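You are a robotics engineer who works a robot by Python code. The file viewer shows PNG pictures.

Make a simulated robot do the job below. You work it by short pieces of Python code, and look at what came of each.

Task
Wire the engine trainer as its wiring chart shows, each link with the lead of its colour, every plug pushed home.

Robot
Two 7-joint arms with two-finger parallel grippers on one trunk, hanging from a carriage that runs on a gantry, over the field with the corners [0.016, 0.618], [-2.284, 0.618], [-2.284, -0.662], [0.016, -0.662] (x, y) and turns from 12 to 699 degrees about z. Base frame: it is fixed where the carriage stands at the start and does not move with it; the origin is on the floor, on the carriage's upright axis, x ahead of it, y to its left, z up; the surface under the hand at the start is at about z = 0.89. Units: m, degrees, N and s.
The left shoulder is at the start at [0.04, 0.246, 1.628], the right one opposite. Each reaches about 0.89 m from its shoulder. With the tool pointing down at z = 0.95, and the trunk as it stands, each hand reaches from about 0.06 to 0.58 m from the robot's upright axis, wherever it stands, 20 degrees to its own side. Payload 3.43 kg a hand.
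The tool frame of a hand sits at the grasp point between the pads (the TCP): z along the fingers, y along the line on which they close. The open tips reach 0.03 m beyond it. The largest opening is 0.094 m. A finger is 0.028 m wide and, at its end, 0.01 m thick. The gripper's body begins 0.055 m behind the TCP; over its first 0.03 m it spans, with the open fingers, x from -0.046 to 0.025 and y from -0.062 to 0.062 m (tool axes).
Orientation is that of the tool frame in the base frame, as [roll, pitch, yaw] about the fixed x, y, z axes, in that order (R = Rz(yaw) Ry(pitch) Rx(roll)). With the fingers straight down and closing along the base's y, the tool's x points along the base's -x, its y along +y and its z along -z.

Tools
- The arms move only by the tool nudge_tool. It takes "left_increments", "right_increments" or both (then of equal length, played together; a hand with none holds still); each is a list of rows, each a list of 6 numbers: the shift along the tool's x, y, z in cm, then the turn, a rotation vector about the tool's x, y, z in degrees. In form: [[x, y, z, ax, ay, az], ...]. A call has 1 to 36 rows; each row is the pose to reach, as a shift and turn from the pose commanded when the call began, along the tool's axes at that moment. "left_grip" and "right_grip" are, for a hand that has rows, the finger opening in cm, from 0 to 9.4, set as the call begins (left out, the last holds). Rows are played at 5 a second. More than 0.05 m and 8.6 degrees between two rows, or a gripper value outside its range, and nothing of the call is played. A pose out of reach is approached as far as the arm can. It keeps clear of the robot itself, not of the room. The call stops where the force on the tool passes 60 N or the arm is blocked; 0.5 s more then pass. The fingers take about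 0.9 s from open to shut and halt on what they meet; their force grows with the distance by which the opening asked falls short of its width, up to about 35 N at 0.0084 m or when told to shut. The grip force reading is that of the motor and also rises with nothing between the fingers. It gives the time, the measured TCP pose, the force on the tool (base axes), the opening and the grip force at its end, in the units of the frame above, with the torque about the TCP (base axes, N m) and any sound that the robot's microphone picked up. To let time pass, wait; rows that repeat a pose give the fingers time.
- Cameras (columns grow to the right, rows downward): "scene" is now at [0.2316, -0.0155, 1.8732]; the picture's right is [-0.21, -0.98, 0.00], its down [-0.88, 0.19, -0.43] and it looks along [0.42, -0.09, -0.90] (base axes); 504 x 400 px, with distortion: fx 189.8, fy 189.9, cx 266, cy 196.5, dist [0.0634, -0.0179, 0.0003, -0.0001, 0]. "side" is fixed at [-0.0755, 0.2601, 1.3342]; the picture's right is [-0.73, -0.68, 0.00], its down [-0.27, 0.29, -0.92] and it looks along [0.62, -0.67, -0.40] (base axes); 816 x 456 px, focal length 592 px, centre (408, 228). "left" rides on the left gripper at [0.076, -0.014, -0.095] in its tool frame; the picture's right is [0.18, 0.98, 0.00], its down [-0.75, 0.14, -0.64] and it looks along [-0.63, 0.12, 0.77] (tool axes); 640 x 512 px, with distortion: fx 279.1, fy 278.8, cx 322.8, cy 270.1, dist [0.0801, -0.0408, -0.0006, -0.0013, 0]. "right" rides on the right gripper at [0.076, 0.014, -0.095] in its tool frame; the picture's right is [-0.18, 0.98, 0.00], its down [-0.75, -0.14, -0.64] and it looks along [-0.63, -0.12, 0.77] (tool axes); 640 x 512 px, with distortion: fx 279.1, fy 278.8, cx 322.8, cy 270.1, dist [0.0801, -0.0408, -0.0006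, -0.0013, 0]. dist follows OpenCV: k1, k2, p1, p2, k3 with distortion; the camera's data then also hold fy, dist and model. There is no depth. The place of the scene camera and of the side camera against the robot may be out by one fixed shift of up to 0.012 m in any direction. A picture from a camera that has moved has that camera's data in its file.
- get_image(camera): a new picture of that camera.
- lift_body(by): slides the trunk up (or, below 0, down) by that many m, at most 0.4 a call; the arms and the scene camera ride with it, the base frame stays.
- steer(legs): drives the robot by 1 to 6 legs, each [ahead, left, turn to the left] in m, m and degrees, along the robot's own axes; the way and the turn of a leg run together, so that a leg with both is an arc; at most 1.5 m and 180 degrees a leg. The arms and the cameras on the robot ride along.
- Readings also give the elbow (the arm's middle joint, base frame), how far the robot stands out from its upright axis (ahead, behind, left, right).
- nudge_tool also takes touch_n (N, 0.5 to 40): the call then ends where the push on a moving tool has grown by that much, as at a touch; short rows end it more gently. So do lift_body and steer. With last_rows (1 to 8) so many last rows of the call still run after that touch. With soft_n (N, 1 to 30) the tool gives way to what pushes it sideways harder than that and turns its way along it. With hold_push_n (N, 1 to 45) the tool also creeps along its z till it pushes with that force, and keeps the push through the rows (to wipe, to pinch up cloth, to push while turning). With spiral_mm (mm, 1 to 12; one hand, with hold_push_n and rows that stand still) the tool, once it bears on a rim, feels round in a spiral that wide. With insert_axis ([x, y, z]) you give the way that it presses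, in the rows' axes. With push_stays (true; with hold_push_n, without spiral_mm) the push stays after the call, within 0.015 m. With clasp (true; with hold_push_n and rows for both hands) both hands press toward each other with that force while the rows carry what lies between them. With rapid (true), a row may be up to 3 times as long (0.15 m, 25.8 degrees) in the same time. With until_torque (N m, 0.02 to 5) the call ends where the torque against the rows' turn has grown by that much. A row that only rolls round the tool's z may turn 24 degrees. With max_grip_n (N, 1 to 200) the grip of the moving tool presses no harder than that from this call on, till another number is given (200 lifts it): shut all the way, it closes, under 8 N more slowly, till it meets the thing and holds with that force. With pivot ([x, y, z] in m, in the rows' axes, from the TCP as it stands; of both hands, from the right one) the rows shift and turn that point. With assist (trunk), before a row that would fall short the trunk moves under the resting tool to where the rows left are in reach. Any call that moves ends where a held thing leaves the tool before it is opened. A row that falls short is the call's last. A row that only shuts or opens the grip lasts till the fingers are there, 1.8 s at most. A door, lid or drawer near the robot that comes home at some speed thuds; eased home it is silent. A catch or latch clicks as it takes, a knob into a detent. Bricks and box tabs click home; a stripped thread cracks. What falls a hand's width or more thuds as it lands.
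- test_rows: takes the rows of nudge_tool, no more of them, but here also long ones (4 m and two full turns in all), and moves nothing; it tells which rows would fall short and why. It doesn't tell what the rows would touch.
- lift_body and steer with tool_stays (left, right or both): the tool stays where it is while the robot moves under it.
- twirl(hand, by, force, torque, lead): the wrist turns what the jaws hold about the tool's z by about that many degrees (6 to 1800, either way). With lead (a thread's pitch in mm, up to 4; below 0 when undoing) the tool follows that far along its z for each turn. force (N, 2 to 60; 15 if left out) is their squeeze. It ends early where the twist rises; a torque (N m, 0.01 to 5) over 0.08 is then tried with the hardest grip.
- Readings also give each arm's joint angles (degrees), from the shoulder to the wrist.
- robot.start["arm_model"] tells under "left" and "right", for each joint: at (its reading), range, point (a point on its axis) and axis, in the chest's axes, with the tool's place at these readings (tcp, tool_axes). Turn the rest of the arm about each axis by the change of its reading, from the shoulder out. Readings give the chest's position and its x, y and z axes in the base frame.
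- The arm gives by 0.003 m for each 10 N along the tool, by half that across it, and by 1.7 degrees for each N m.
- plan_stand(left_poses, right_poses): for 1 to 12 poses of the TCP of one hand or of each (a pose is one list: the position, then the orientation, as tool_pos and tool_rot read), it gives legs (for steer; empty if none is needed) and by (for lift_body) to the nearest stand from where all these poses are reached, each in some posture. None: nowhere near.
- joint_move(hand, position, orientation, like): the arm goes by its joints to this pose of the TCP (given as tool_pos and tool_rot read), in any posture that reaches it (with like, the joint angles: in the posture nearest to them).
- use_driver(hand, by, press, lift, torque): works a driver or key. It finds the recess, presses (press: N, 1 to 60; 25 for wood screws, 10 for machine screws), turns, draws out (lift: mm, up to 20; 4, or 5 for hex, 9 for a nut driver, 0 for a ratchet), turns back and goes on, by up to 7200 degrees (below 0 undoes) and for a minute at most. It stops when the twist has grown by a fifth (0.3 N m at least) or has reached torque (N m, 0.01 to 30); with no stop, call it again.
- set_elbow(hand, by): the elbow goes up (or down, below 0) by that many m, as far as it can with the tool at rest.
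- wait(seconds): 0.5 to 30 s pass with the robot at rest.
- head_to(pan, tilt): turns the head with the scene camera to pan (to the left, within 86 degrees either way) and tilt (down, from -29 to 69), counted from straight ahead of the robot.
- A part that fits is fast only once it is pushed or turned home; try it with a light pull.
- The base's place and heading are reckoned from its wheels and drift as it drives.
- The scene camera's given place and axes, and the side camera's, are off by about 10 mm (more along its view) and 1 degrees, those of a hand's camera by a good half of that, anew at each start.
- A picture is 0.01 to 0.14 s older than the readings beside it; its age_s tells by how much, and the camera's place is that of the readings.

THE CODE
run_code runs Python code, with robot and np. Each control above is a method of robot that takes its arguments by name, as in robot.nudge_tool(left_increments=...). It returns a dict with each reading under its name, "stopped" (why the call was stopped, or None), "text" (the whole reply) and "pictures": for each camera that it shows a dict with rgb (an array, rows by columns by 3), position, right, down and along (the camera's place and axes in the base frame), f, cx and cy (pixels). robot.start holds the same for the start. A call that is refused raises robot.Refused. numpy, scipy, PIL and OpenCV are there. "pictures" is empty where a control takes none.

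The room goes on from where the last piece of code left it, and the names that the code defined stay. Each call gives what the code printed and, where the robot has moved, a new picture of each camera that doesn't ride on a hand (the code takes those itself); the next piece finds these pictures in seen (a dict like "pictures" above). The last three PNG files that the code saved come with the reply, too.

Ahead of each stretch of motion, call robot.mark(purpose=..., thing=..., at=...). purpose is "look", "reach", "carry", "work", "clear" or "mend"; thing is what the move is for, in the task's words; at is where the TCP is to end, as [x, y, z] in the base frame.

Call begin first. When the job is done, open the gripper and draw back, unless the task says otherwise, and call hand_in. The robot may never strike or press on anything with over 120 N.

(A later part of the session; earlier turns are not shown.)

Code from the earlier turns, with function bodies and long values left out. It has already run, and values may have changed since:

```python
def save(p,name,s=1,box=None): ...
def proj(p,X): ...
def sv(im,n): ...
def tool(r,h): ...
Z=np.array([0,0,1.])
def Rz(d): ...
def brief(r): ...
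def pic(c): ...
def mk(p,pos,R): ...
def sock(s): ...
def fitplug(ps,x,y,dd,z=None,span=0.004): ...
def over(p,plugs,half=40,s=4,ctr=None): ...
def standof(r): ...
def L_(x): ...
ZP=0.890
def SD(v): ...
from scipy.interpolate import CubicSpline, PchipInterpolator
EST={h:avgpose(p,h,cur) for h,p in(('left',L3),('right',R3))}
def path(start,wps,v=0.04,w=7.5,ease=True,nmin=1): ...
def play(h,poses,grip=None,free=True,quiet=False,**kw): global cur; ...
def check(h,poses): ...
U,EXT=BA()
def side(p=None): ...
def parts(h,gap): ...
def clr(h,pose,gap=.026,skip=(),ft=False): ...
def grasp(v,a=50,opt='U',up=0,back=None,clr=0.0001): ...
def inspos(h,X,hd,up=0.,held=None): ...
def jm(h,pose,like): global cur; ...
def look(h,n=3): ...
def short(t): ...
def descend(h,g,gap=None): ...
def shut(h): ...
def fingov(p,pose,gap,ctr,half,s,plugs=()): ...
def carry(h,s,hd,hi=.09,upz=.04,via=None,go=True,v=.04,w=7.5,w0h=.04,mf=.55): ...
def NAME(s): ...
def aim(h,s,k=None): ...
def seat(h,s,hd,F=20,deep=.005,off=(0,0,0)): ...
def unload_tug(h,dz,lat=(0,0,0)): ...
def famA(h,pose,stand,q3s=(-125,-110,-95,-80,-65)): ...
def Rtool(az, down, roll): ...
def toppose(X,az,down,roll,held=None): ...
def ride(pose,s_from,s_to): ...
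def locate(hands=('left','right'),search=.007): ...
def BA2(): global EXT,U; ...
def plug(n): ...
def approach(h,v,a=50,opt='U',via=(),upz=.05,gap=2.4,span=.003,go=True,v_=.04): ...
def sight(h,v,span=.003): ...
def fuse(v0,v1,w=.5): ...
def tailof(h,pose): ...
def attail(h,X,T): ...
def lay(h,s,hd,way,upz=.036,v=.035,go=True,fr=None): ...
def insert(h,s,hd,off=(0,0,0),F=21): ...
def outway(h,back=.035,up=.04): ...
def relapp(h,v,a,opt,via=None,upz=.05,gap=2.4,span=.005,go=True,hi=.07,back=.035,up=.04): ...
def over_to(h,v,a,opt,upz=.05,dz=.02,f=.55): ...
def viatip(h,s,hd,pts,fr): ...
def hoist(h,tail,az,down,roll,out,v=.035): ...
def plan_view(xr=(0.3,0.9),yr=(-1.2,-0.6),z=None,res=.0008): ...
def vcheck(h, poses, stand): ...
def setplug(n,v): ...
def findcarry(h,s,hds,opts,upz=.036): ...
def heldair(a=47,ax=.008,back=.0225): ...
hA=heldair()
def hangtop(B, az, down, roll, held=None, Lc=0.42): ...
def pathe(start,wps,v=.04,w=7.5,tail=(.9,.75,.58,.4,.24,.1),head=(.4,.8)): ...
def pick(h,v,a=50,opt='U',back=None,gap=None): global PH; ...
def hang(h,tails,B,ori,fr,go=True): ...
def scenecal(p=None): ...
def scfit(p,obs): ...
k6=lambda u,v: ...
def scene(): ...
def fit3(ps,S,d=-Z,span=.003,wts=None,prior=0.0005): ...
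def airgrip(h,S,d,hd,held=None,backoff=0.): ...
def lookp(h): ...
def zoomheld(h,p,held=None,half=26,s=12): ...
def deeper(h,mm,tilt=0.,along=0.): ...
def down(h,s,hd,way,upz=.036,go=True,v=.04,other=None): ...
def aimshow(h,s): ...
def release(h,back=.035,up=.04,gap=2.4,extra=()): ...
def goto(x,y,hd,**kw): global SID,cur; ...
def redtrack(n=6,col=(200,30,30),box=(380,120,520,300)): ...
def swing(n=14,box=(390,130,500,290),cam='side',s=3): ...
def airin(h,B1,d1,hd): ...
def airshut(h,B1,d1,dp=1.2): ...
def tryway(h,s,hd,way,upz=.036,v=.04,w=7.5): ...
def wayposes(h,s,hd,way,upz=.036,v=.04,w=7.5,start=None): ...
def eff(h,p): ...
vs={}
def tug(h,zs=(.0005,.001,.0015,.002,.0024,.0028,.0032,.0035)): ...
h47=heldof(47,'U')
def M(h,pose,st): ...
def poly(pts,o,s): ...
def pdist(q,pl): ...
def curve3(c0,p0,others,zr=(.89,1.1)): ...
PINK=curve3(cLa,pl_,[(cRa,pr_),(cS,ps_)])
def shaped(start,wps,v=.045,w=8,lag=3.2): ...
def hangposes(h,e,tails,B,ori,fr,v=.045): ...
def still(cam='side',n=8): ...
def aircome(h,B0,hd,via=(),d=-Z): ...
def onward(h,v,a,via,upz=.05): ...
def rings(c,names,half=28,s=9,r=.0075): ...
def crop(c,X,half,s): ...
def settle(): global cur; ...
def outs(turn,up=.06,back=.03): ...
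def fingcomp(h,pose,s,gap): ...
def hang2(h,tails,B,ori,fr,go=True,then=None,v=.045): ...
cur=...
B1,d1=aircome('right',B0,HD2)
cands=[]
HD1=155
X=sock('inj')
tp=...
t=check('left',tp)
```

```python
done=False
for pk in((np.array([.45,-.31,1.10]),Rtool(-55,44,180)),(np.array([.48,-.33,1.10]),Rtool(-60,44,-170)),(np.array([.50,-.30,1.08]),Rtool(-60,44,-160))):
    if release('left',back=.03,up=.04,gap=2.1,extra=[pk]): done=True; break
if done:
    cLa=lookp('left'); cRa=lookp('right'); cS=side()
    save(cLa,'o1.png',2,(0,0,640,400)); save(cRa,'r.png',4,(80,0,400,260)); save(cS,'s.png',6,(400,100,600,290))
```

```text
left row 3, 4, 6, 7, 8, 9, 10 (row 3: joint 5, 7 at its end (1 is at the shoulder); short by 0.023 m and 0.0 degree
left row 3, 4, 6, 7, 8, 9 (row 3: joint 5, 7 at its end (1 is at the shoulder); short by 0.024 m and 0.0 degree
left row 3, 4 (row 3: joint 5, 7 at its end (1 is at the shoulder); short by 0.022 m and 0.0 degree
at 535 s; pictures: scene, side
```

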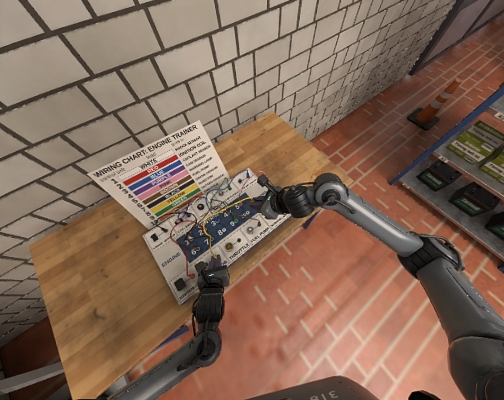

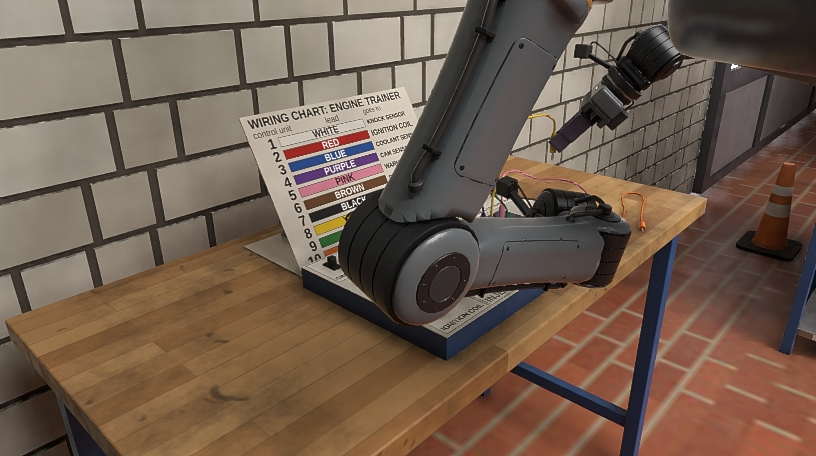

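```python
P,T=EST['left']; b=-T[:,2]; opts=[]
for o1,o2,pk in (((-25,47,180),(-42,44,-165),((.46,-.31,1.10),(-60,44,-160))),
                 ((-27,46,-177),(-45,40,-160),((.46,-.31,1.10),(-60,42,-160))),
                 ((-25,47,180),(-35,47,-155),((.46,-.31,1.10),(-55,44,-160))),
                 ((-25,47,180),(-45,42,-175),((.46,-.31,1.10),(-60,42,-165)))):
    w=[(P+b*.028,Rtool(*o1)),(P+b*.04+[0,.008,.045],Rtool(*o2)),(np.array(pk[0]),Rtool(*pk[1]))]
    poses=path(EST['left'],w,v=.03,w=6); t=check('left',poses); opts.append((t.startswith('every'),poses))
    print(len(poses),short(t),np.min([clr('left',p,.021,skip=('inj',)) for p in poses],0),min(fingcomp('left',p,'inj',.021) for p in poses))
```

```text
12 left row 8, 9 (row 8: joint 4 at its end (1 is at the shoulder); short by 0.01 m and 1.0 degrees [  8  60 126] 10.0
12 OK [  8  60 126] 10.1
13 OK [  9  60 127] 9.9
12 OK [  9  61 127] 10.5
at 535 s; pictures: scene, side
```

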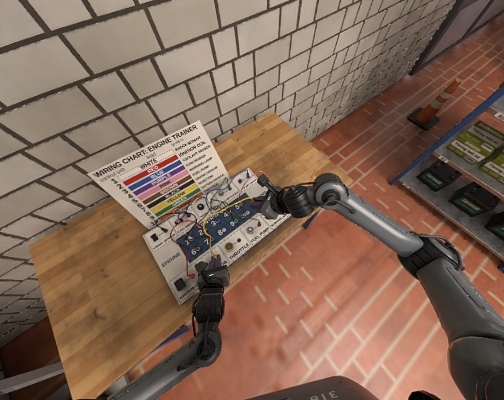

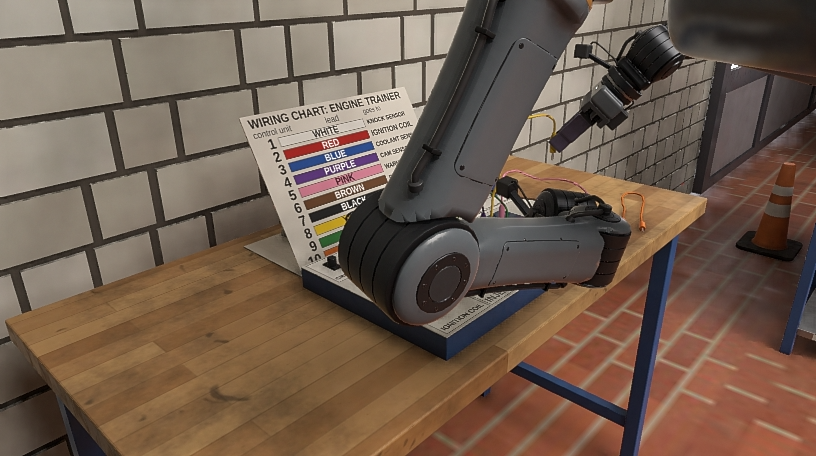

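```python
poses=[EST['left']]*3+opts[1][1]
robot.mark(purpose='clear',thing='plug pushed home',at=L_(poses[-1][0])); play('left',poses,grip=2.1)
cLa=lookp('left'); cRa=lookp('right'); cS=side()
save(cLa,'o1.png',2,(0,0,640,400)); save(cRa,'r.png',4,(80,0,400,260)); save(cS,'s.png',6,(400,100,600,290))
```

```text
t 538.7 left n 15 stop: None err mm [-2.7 -0.2  1.3] deg 0.1 F [0.1, 0.4, 0.3] gap 0.0205 0.0 q [6, 102, -57, 140, 8, -18, -91] []
x [('8', [-1.5, -0.4])]
pnp shift mm [ 0.15  0.06 -0.01] deg [ 0.   -0.    0.01] rms px 0.0
x [('8', [-1.2, 0.4]), ('thr', [-1.4, 0.4])]
pnp shift mm [ 0.57 -0.02 -0.39] deg [-0.01  0.01 -0.01] rms px 0.03
at 539 s; pictures: scene, side, o1.png, r.png, s.png
```

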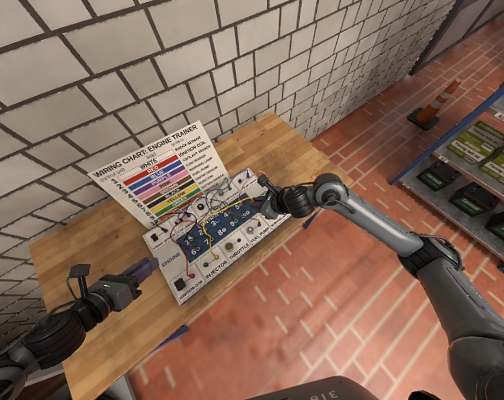

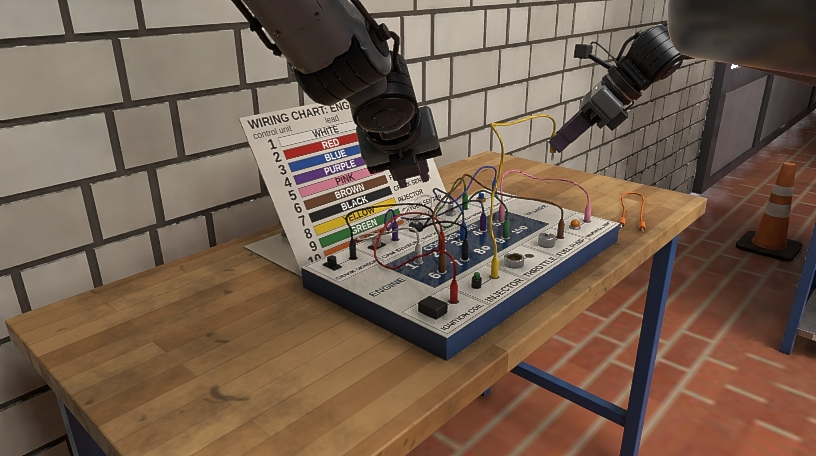

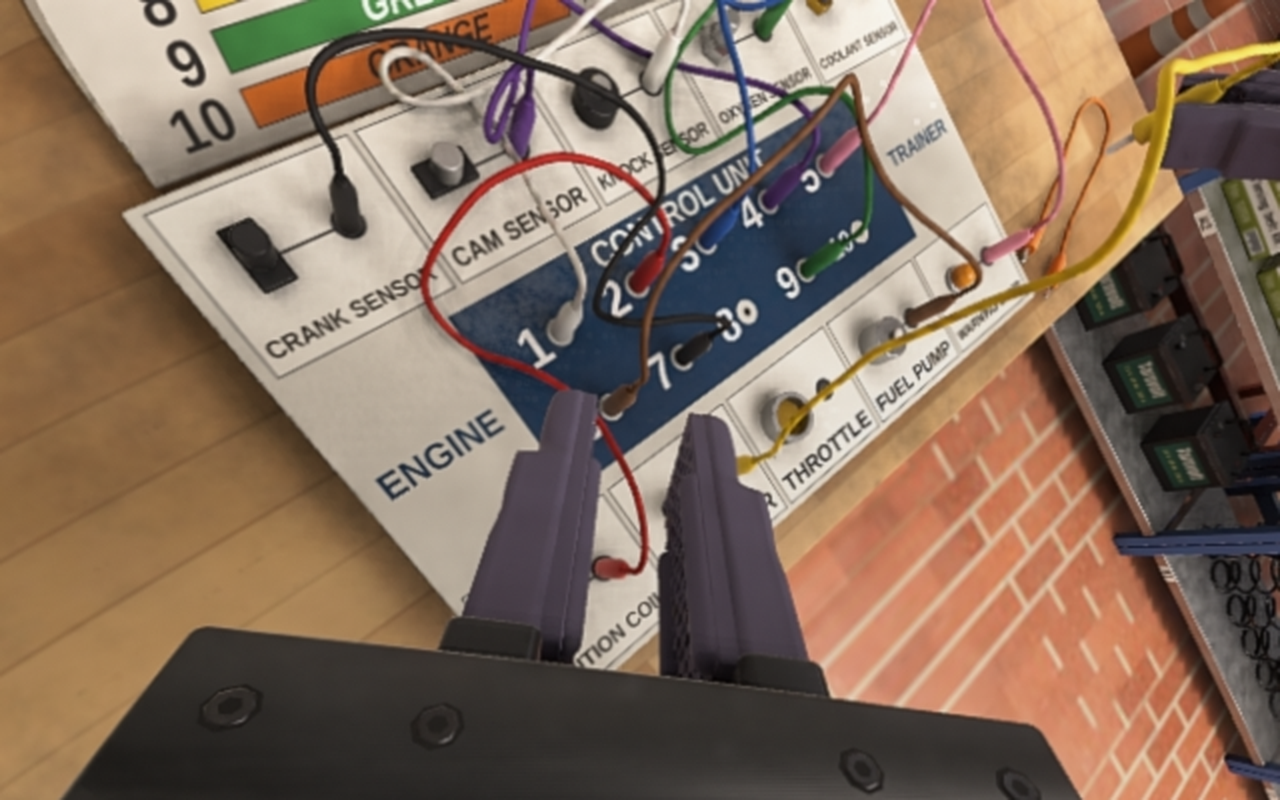

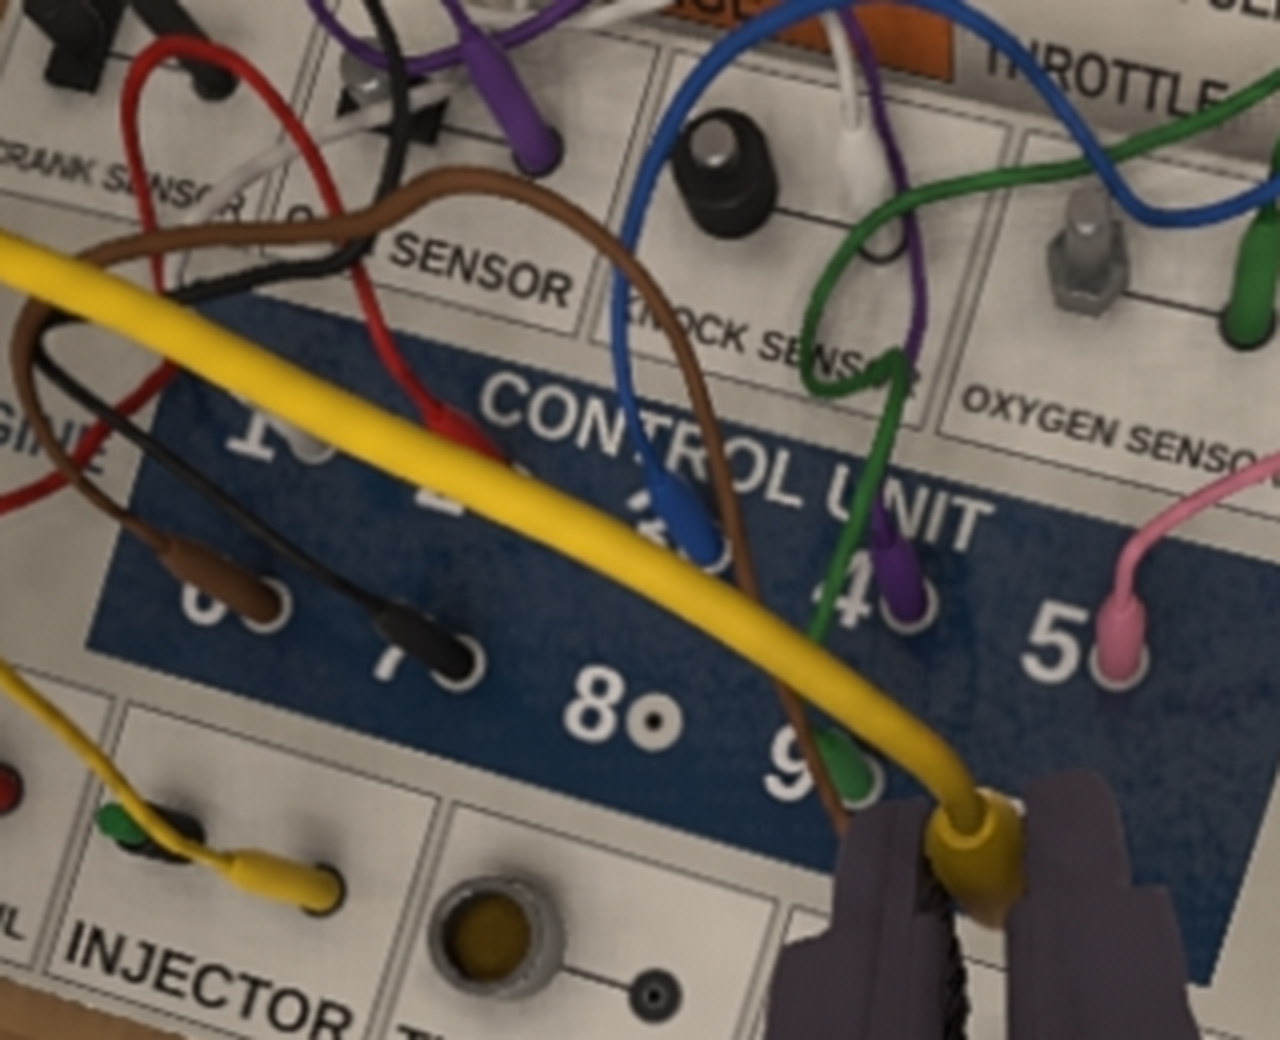

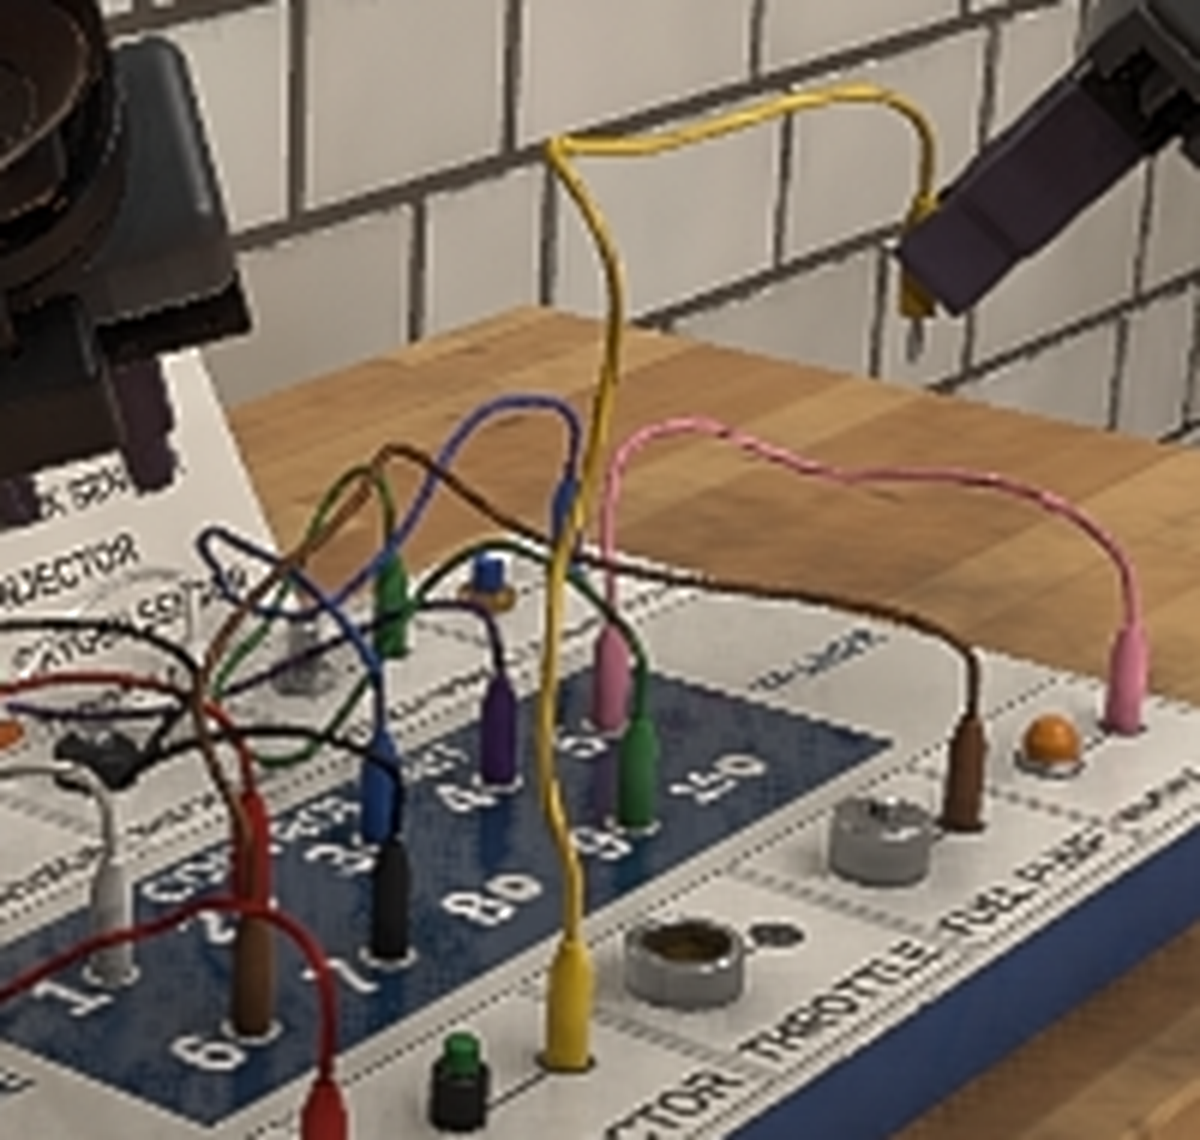

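```python
pl_=poly([(640,385),(648,320),(680,240),(750,180),(815,125),(850,78),(865,130),(890,180),(930,225),(968,262),(962,288)],(0,0),2)
ps_=poly([(248,870),(225,770),(200,700),(240,620),(310,550),(365,490),(395,450),(450,480),(520,530),(620,570),(740,595),(860,610),(950,635),(972,700)],(400,100),6)
pr_=poly([(165,545),(70,470),(22,370),(45,290),(150,240),(330,230),(460,178),(560,205),(650,300),(710,430),(745,580),(790,710),(840,825)],(80,0),4)
BRN=curve3(cLa,pl_,[(cS,ps_)],zr=(.9,1.06)); print(np.round(BRN,3))
BR2=curve3(cRa,pr_,[(cS,ps_),(cLa,pl_)],zr=(.9,1.06)); print(np.round(BR2,3))
```

```text
[[ 0.486 -0.412  0.948  0.038]
 [ 0.511 -0.436  0.949  0.031]
 [ 0.528 -0.454  0.98   0.083]
 [ 0.531 -0.49   0.997  0.182]
 [ 0.533 -0.524  1.011  0.159]
 [ 0.545 -0.567  1.004  0.017]
 [ 0.526 -0.589  0.983  0.01 ]
 [ 0.498 -0.605  0.971  0.008]
 [ 0.464 -0.628  0.964  0.041]
 [ 0.43  -0.651  0.959  0.028]
 [ 0.423 -0.614  0.974  0.064]]
[[ 0.486 -0.423  0.93   5.678]
 [ 0.491 -0.415  0.951  0.641]
 [ 0.504 -0.419  0.971  1.146]
 [ 0.517 -0.434  0.984  1.171]
 [ 0.528 -0.464  0.993  1.206]
 [ 0.532 -0.512  1.004  0.45 ]
 [ 0.539 -0.544  1.017  0.936]
 [ 0.543 -0.558  1.01   0.966]
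 [ 0.538 -0.572  0.998  0.669]
 [ 0.524 -0.584  0.986  0.433]
 [ 0.501 -0.596  0.977  1.023]
 [ 0.479 -0.611  0.972  1.197]
 [ 0.46  -0.627  0.966  0.546]]
at 539 s; pictures: none, as the robot has not moved
```

```python
WHAT='yellow lead, second plug'; HD2=188
print(clr('right',inspos('right',sock('8'),HD2,0),.022))
if down('right','8',HD2,[((.465,-.575,1.065),None),((.484,-.544,1.01),None)],v=.03): p=aimshow('right','8')
```

```text
[2, 31, 118]
10 OK hand clear [ 39  66 154] to other hand 0.175 span [0.34 0.29 0.25 0.23 0.25]
t 541.0 right n 10 stop: None err mm [-0.4  1.3  0.9] deg 0.2 F [0.1, 0.7, 0.2] gap 0.0107 35.3 q [36, 18, -79, 94, -11, -53, -118] []
x []
tip - socket mm [-0.2  0.2 22.5] lean deg 0.1
at 541 s; pictures: scene, side, o1.png, r.png, s.png
```

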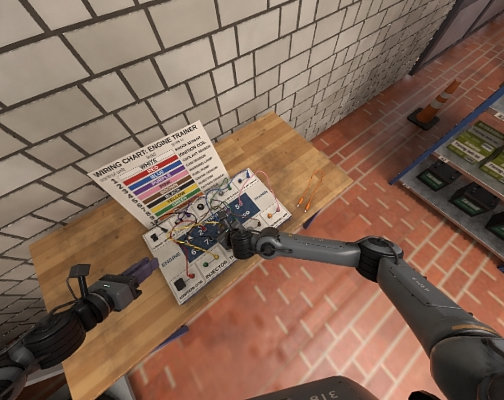

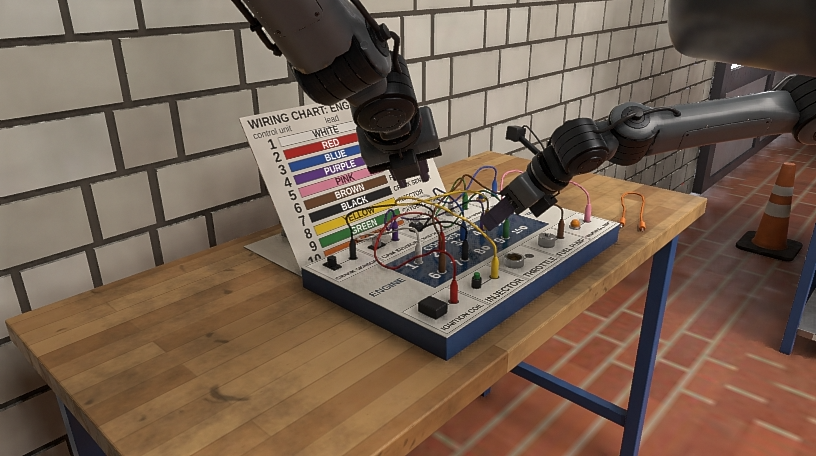

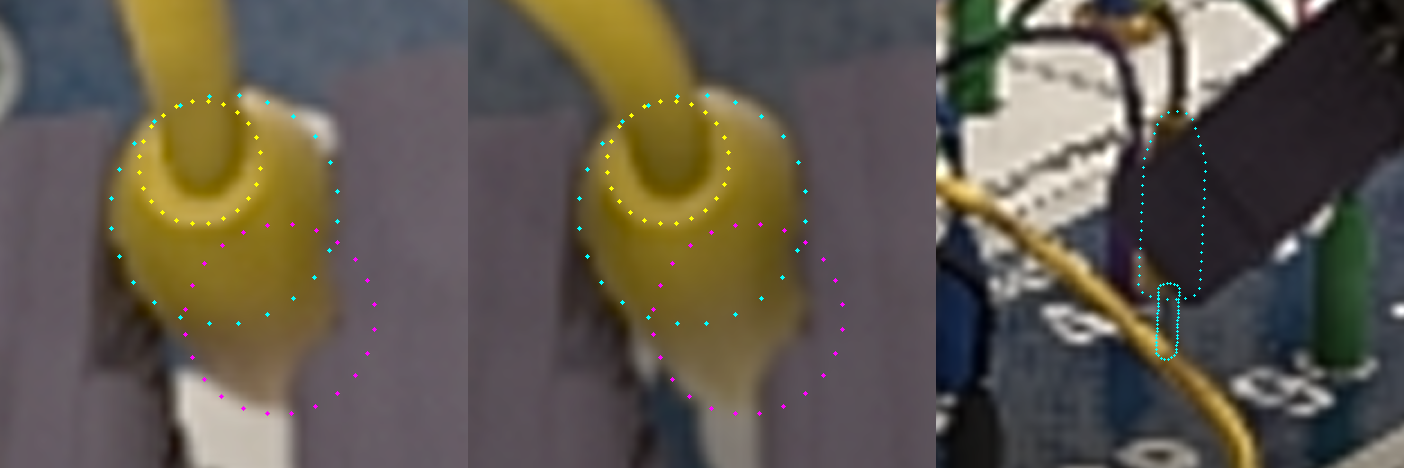

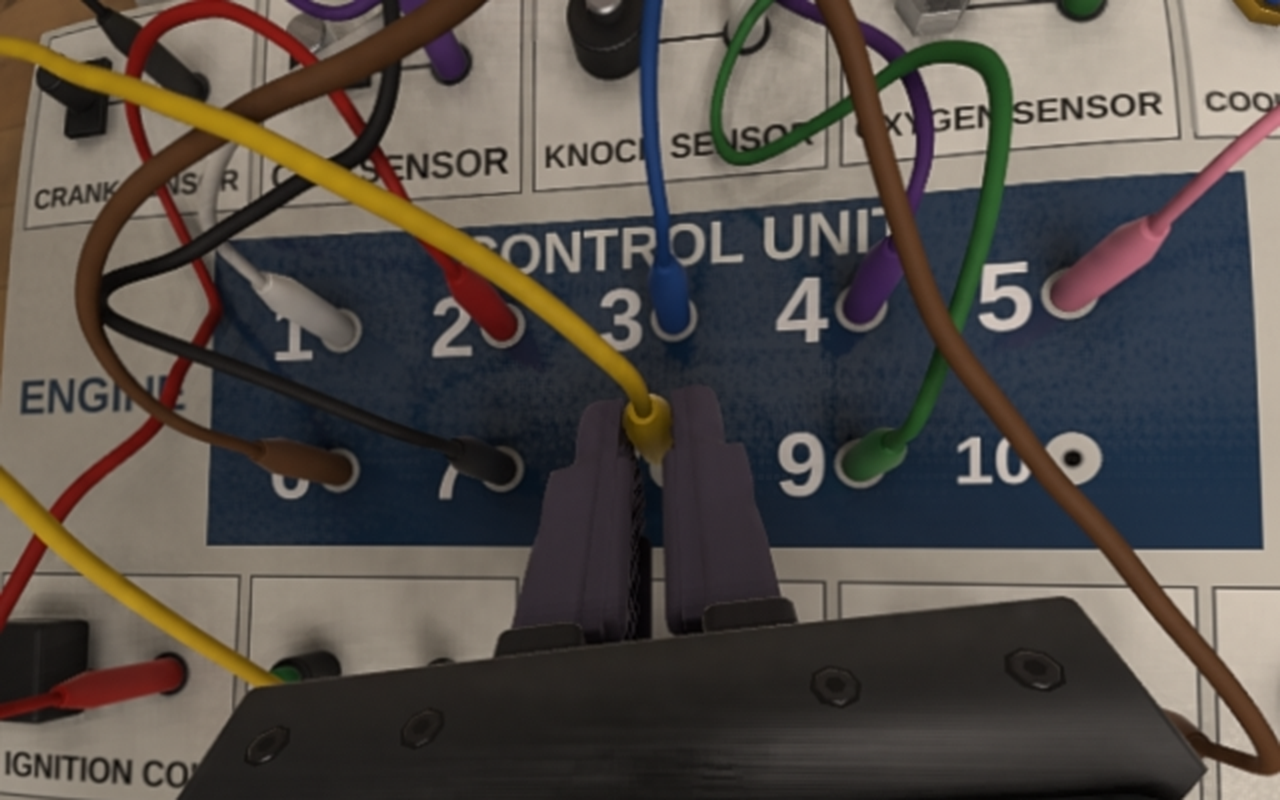

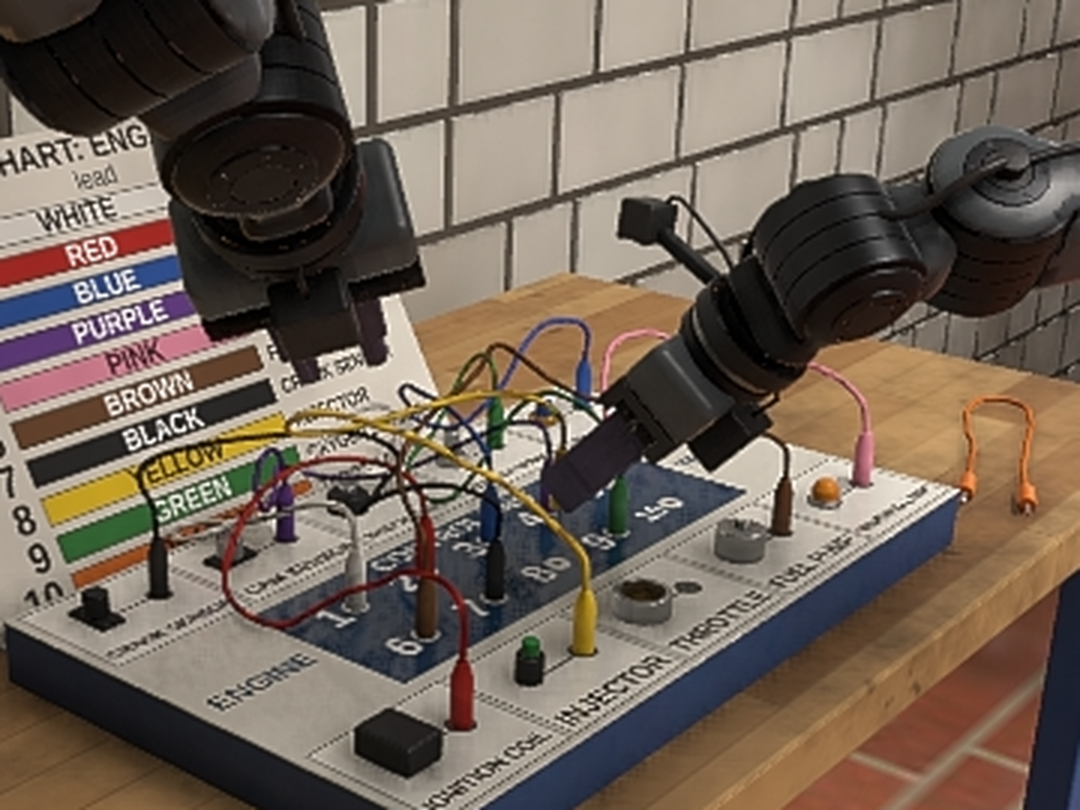

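```python
P,T=EST['right']; c=mk(p,P+T@EXT['right'][0],T@EXT['right'][1]); sv(rings(c,['7','3','9','10'],22,8),'o1.png')
```

```text
at 541 s; pictures: o1.png
```

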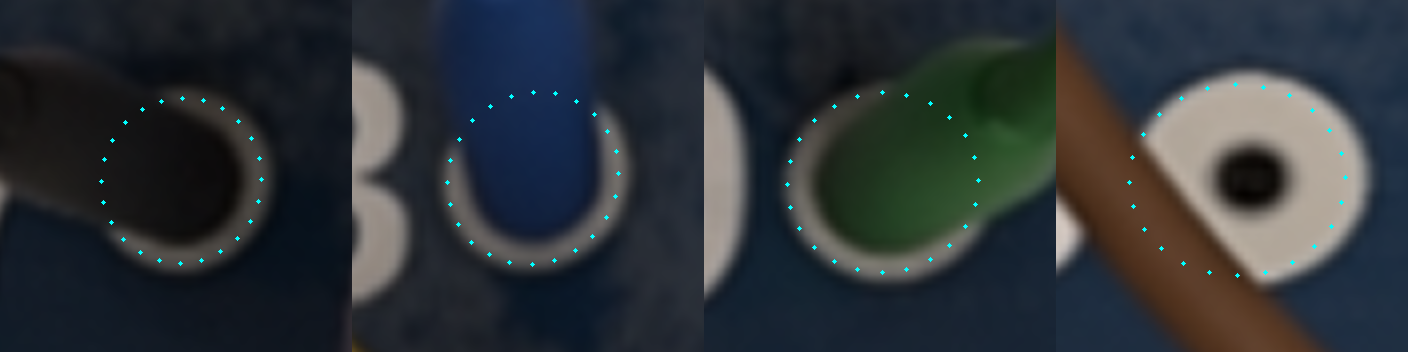

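```python
ok=insert('right','8',HD2,off=(0,-.0003,0)); print(ok)
print(plug('orange0'),plug('orange1'))
for x0,y0,hd0 in((.012,-.62,6),(-.05,-.60,6),(-.10,-.60,0),(-.08,-.58,10),(-.10,-.55,-5)):
    st=(x0,y0,1.422,hd0)
    print(st,'pick',[M('right',grasp(plug(n),47,'U'),st) for n in('orange0','orange1')],
      'R10',[M('right',inspos('right',sock('10'),hd,0,h47),st) for hd in(200,215,230)],
      'Lthr',[M('left',inspos('left',sock('thr'),hd,0,hA),st) for hd in(165,180)],
      'hang',[round(famA('right',hangtop((.46,-.48,1.10),az,10,75,h47),st,(-105,-85,-65,-45))[0]) for az in(90,105)],
      'air',M('left',airgrip('left',np.array([.43,-.46,1.035]),-Z,160),st))
for hd in(190,200,215,230,245): print(hd,clr('right',inspos('right',sock('10'),hd,0,h47),.022))
for hd in(160,170,180,190): print(hd,clr('left',inspos('left',sock('thr'),hd,0,hA),.021),fingcomp('left',inspos('left',sock('thr'),hd,0,hA),'thr',.021))
```

```text
t 542.6 right n 4 stop: None err mm [-0.8  1.7  0.1] deg 0.1 F [-0.3, 0.1, 1.1] gap 0.0107 34.9 q [36, 17, -81, 91, -8, -50, -119] []
t 545.9 press: stopped in row 3 (right hand): it sank and bears again, or is held from two sides; the commanded pose is now the measured one F [0.3, -0.2, -0.2] tq [-0.05, -0.03, -0.01] gap 0.0107 shoulder mm -0.4 {'left_mean force': [-0.06, -0.11, -0.02], 'right_mean force': [-2.26, -0.9, 8.27], 'the right tool went since the first touch': [-0.0017, -0.0002, -0.0153], 'heard': 'snap', 'stopped in row 3 (right hand)': 'it sank and bears again, or is held from two sides; the commanded pose is now the measured one'}
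x []
seated: shoulder - socket mm [ 0.1 -0.4 -0.8] in tool y 0.39
t 548.0 tug: stopped in row 8 ( F [2.4, -1.3, 0.1] rose mm 0.1 None None
True
[  0.3423  -0.8969 115.7175] [  0.3834  -0.8885 109.933 ]
(0.012, -0.62, 1.422, 6) pick [40, 42] R10 [37, 38, 40] Lthr [36, 33] hang [26, 31] air 12
(-0.05, -0.6, 1.422, 6) pick [30, 34] R10 [45, 46, 50] Lthr [45, 42] hang [33, 39] air 23
(-0.1, -0.6, 1.422, 0) pick [22, -99] R10 [54, 57, 54] Lthr [48, 47] hang [47, 47] air 27
(-0.08, -0.58, 1.422, 10) pick [27, 29] R10 [45, 47, 51] Lthr [42, 35] hang [34, 39] air 32
(-0.1, -0.55, 1.422, -5) pick [-99, -99] R10 [54, 56, 50] Lthr [49, 43] hang [47, 47] air 25
190 [2, 17, 106]
200 [2, 17, 107]
215 [2, 19, 112]
230 [2, 23, 114]
245 [2, 25, 114]
160 [2, 55, 133] 1.8
170 [3, 59, 135] 3.8
180 [3, 62, 137] 4.5
190 [3, 58, 137] 4.1
at 548 s; pictures: scene, side
```

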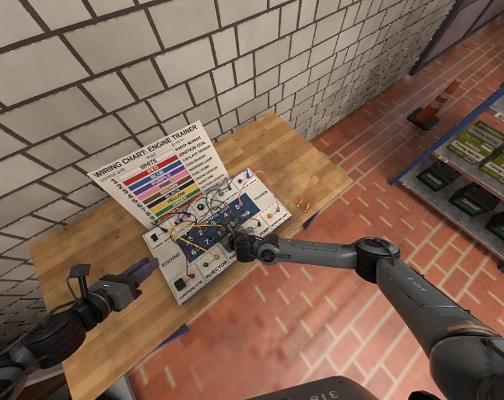

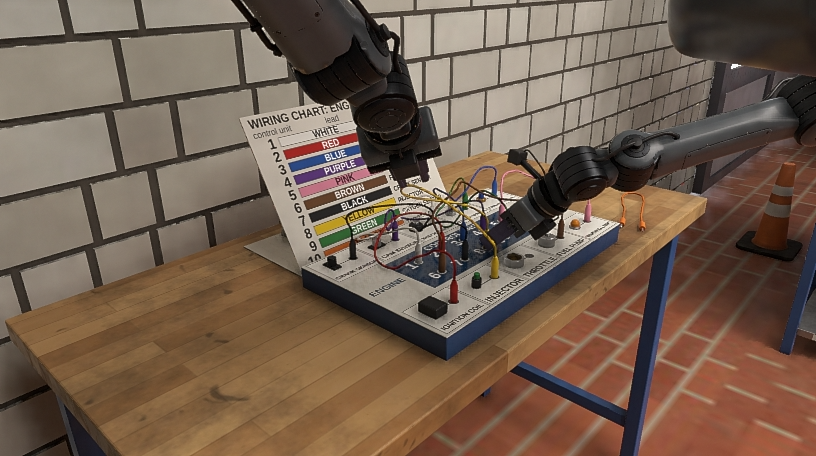

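```python
def dense(P): return PchipInterpolator(np.arange(len(P)),P[:,:3])(np.linspace(0,len(P)-1,100))
brn=dense(np.vstack([BRN[4:10,:3],sock('fuel')+[.002,0,.05],sock('fuel')+[0,0,.036]])); pnk=dense(PINK)
sO=(-.06,-.59,1.422,8)
for hd in(200,215,230,240,250,260):
    p=inspos('right',sock('10'),hd,0,h47); hp=np.vstack(parts('right',.022))@p[1].T+p[0]
    print(hd,[round(np.linalg.norm(hp[:,None]-c_[None],axis=2).min()*1000) for c_ in(brn,pnk)],clr('right',p,.022),M('right',p,sO))
s_=standof(cur)
pk=(np.array([.27,-.80,1.10]),Rtool(25,47,170))
print('right rides to',np.round(ride(pk,s_,sO)[0],3),'left rides to',np.round(ride(EST['left'],s_,sO)[0],3))
```

```text
200 [2, 45] [2, 17, 107] 44
215 [11, 27] [2, 19, 112] 46
230 [26, 12] [2, 23, 114] 50
240 [32, 3] [2, 23, 113] 50
250 [38, 2] [2, 27, 116] 43
260 [43, 2] [2, 34, 119] 42
right rides to [ 0.375 -0.753  1.098] left rides to [ 0.24  -0.246  1.099]
at 548 s; pictures: none, as the robot has not moved
```

```python
pk=ride((np.array([.39,-.85,1.08]),Rtool(70,47,125)),sO,s_); print(pk[0])
if release('right',up=.06,gap=2.2,extra=[(np.array([.34,-.66,1.08]),Rtool(18,47,165)),pk]):
    save(side(),'s.png',4,(330,130,660,340))
    if np.linalg.norm(tool(cur,'right')[0]-pk[0])<.01:
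        WHAT='orange lead, first plug'; robot.mark(purpose='reach',thing=WHAT,at=L_(grasp(plug('orange1'),47,'U')[0]))
        goto(sO[0],sO[1],sO[3]); brief(cur); locate(); 
        sv(np.hstack([pic('left')['rgb'],pic('right')['rgb']]),'r.png')
```

```text
[ 0.2255 -0.8877  1.0819]
t 552.9 right n 20 stop: None err mm [-1.1  0.4 -0.4] deg 0.4 F [-0.1, -0.3, 0.6] gap 0.0223 0.1 q [6, 84, -29, 117, -38, 11, -72] []
t 555.1 steer [-0.043 -0.19  35.931] None [-0.0596 -0.5904  1.4232  8.3319] [-0.0583, -0.5892, 8.2]
t 555.1 stopped: None
  left [0.238, -0.2435, 1.0997] [159.3, -44.2, 4.9] F [-0.6, -0.6, 1.3] gap 0.0205 0.1 q [5.9, 101.7, -57.3, 140.4, 7.6, -17.8, -91.2]
  right [0.3917, -0.8466, 1.08] [-142.5, -22.9, 7.6] F [-1.0, 0.7, -0.4] gap 0.0223 0.0 q [6.0, 84.2, -29.2, 116.8, -37.5, 11.2, -72.2]
  base [-0.0583, -0.5892, 8.2] [-0.0596, -0.5904, 1.4232]
l6_5551 [('10', [-2.6, 2.0]), ('thr', [-2.1, 2.1])]
r6_5551 [('10', [-0.6, 0.3]), ('thr', [-0.5, 0.4])]
at 555 s; pictures: scene, side, s.png, r.png
```

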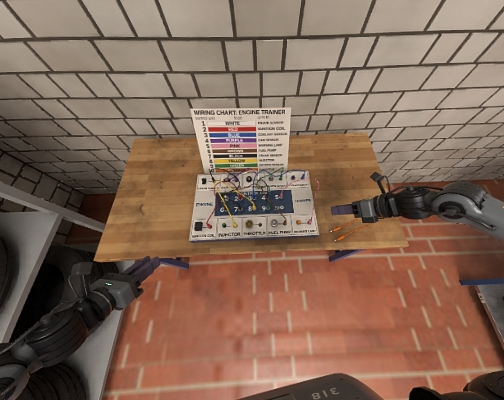

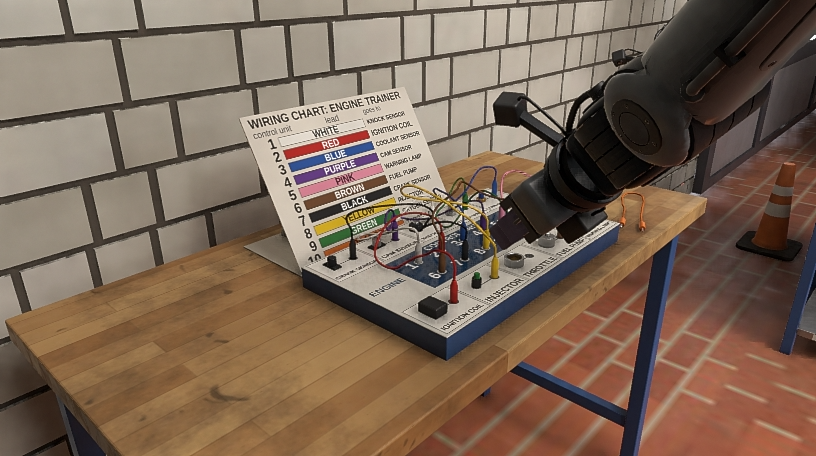

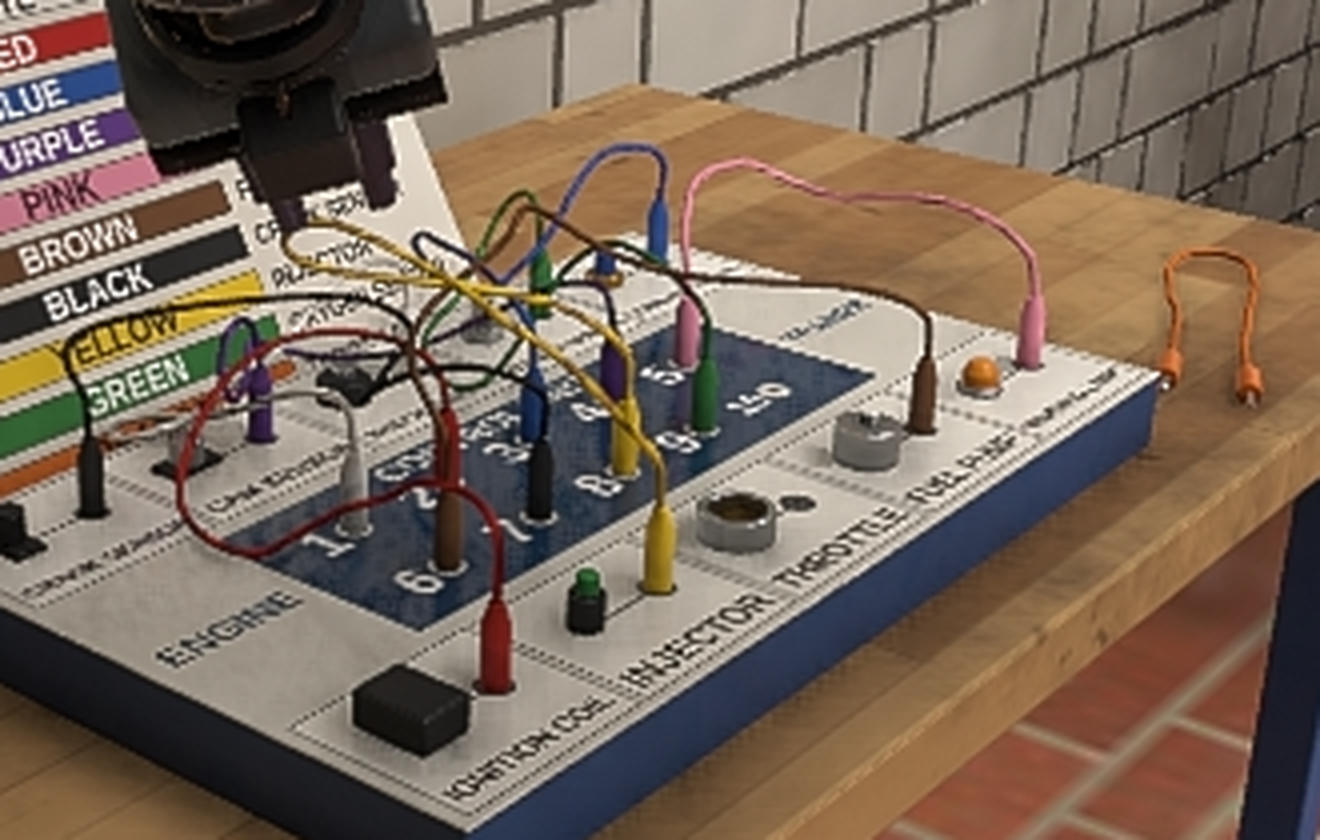

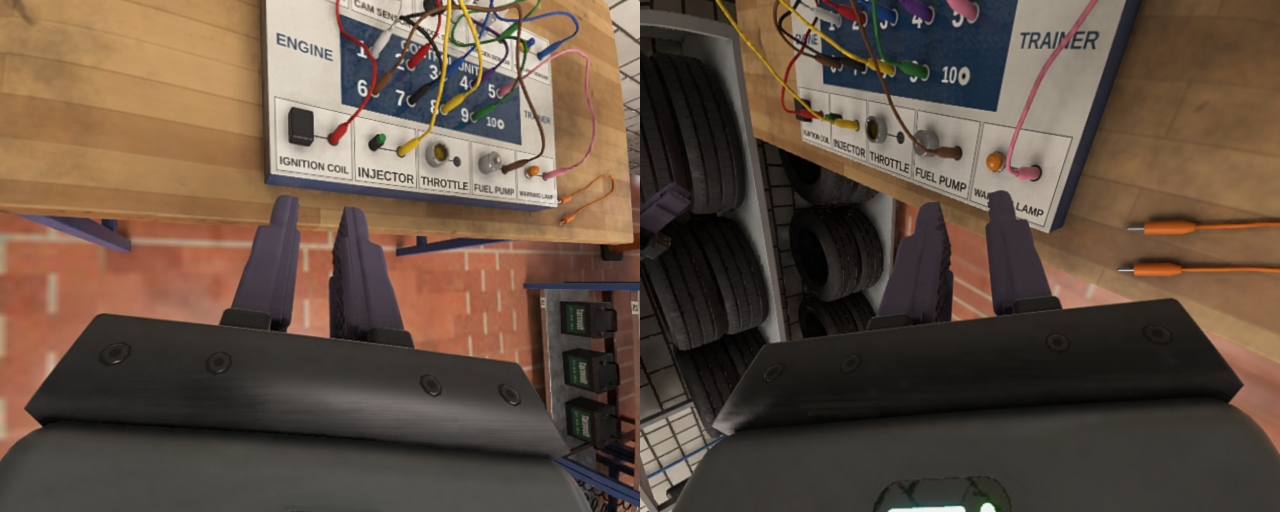

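```python
BA2()
cRa=lookp('right'); cLa=lookp('left'); cS=side()
for n in('orange0','orange1'):
    v=fitplug(cRa,*plug(n),span=.004); print(n,plug(n),v); vs[n]=v
sv(np.hstack([over(cRa,[SD(vs['orange0']),SD(vs['orange1'])],60,5),rings(cRa,['10','thr'],30,10)]),'o1.png')
for Bq in((.43,-.47,1.04),(.46,-.47,1.05),(.46,-.50,1.06),(.44,-.44,1.06)): print(Bq,proj(cS,np.array(Bq)).round(),proj(cLa,np.array(Bq)).round())
```

```text
stand 6 [-0.7  -0.28 -0.07] pan [ 0.5375 -0.5419  0.8892 -0.0013] ext [0.1 2.8 1.3] [-2.3 -1.7 -2.5]
x [('10', [0.5, -0.2]), ('thr', [0.4, -0.3])]
pnp shift mm [-0.56  0.07  0.07] deg [ 0.01  0.01 -0.03] rms px 0.01
x [('10', [-1.2, 0.9]), ('thr', [-0.9, 1.0])]
pnp shift mm [ 0.03 -1.26  0.12] deg [-0.01  0.    0.09] rms px 0.02
orange0 [  0.3411  -0.8959 115.6587] [  0.3416  -0.8952 115.7839]
orange1 [  0.3821  -0.8876 109.8741] [  0.383   -0.8869 109.662 ]
(0.43, -0.47, 1.04) [[492. 185.]] [[513.  60.]]
(0.46, -0.47, 1.05) [[477. 174.]] [[522.  21.]]
(0.46, -0.5, 1.06) [[488. 164.]] [[554.  23.]]
(0.44, -0.44, 1.06) [[476. 175.]] [[512.  22.]]
at 555 s; pictures: o1.png
```

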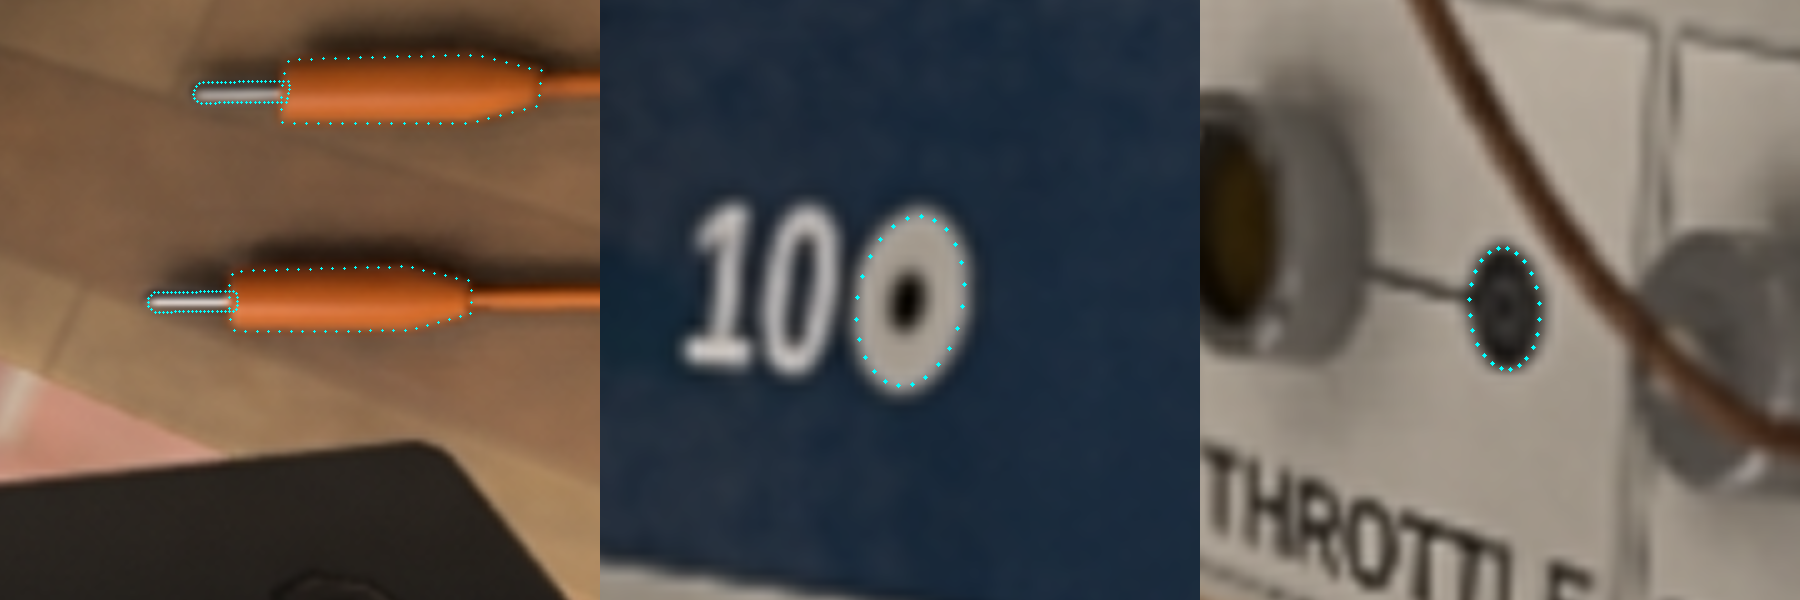

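```python
vA=vs['orange1']
vN=approach('right',vA,47,via=[(np.array([.394,-.915,1.02]),Rtool(98,47,42))]); print(vA)
```

```text
15 OK way [50 99 75] grasp [69, 49, 25]
t 558.6 right n 15 stop: None err mm [-0.7  0.1  1.5] deg 0.2 F [0.4, 0.1, -1.2] gap 0.0245 0.1 q [45, 54, -69, 55, -78, 34, -22] []
plug [  0.3828  -0.8888 110.7054] shift [-0.2 -1.9  1. ]
[  0.383   -0.8869 109.662 ]
at 559 s; pictures: scene, side, o1.png
```

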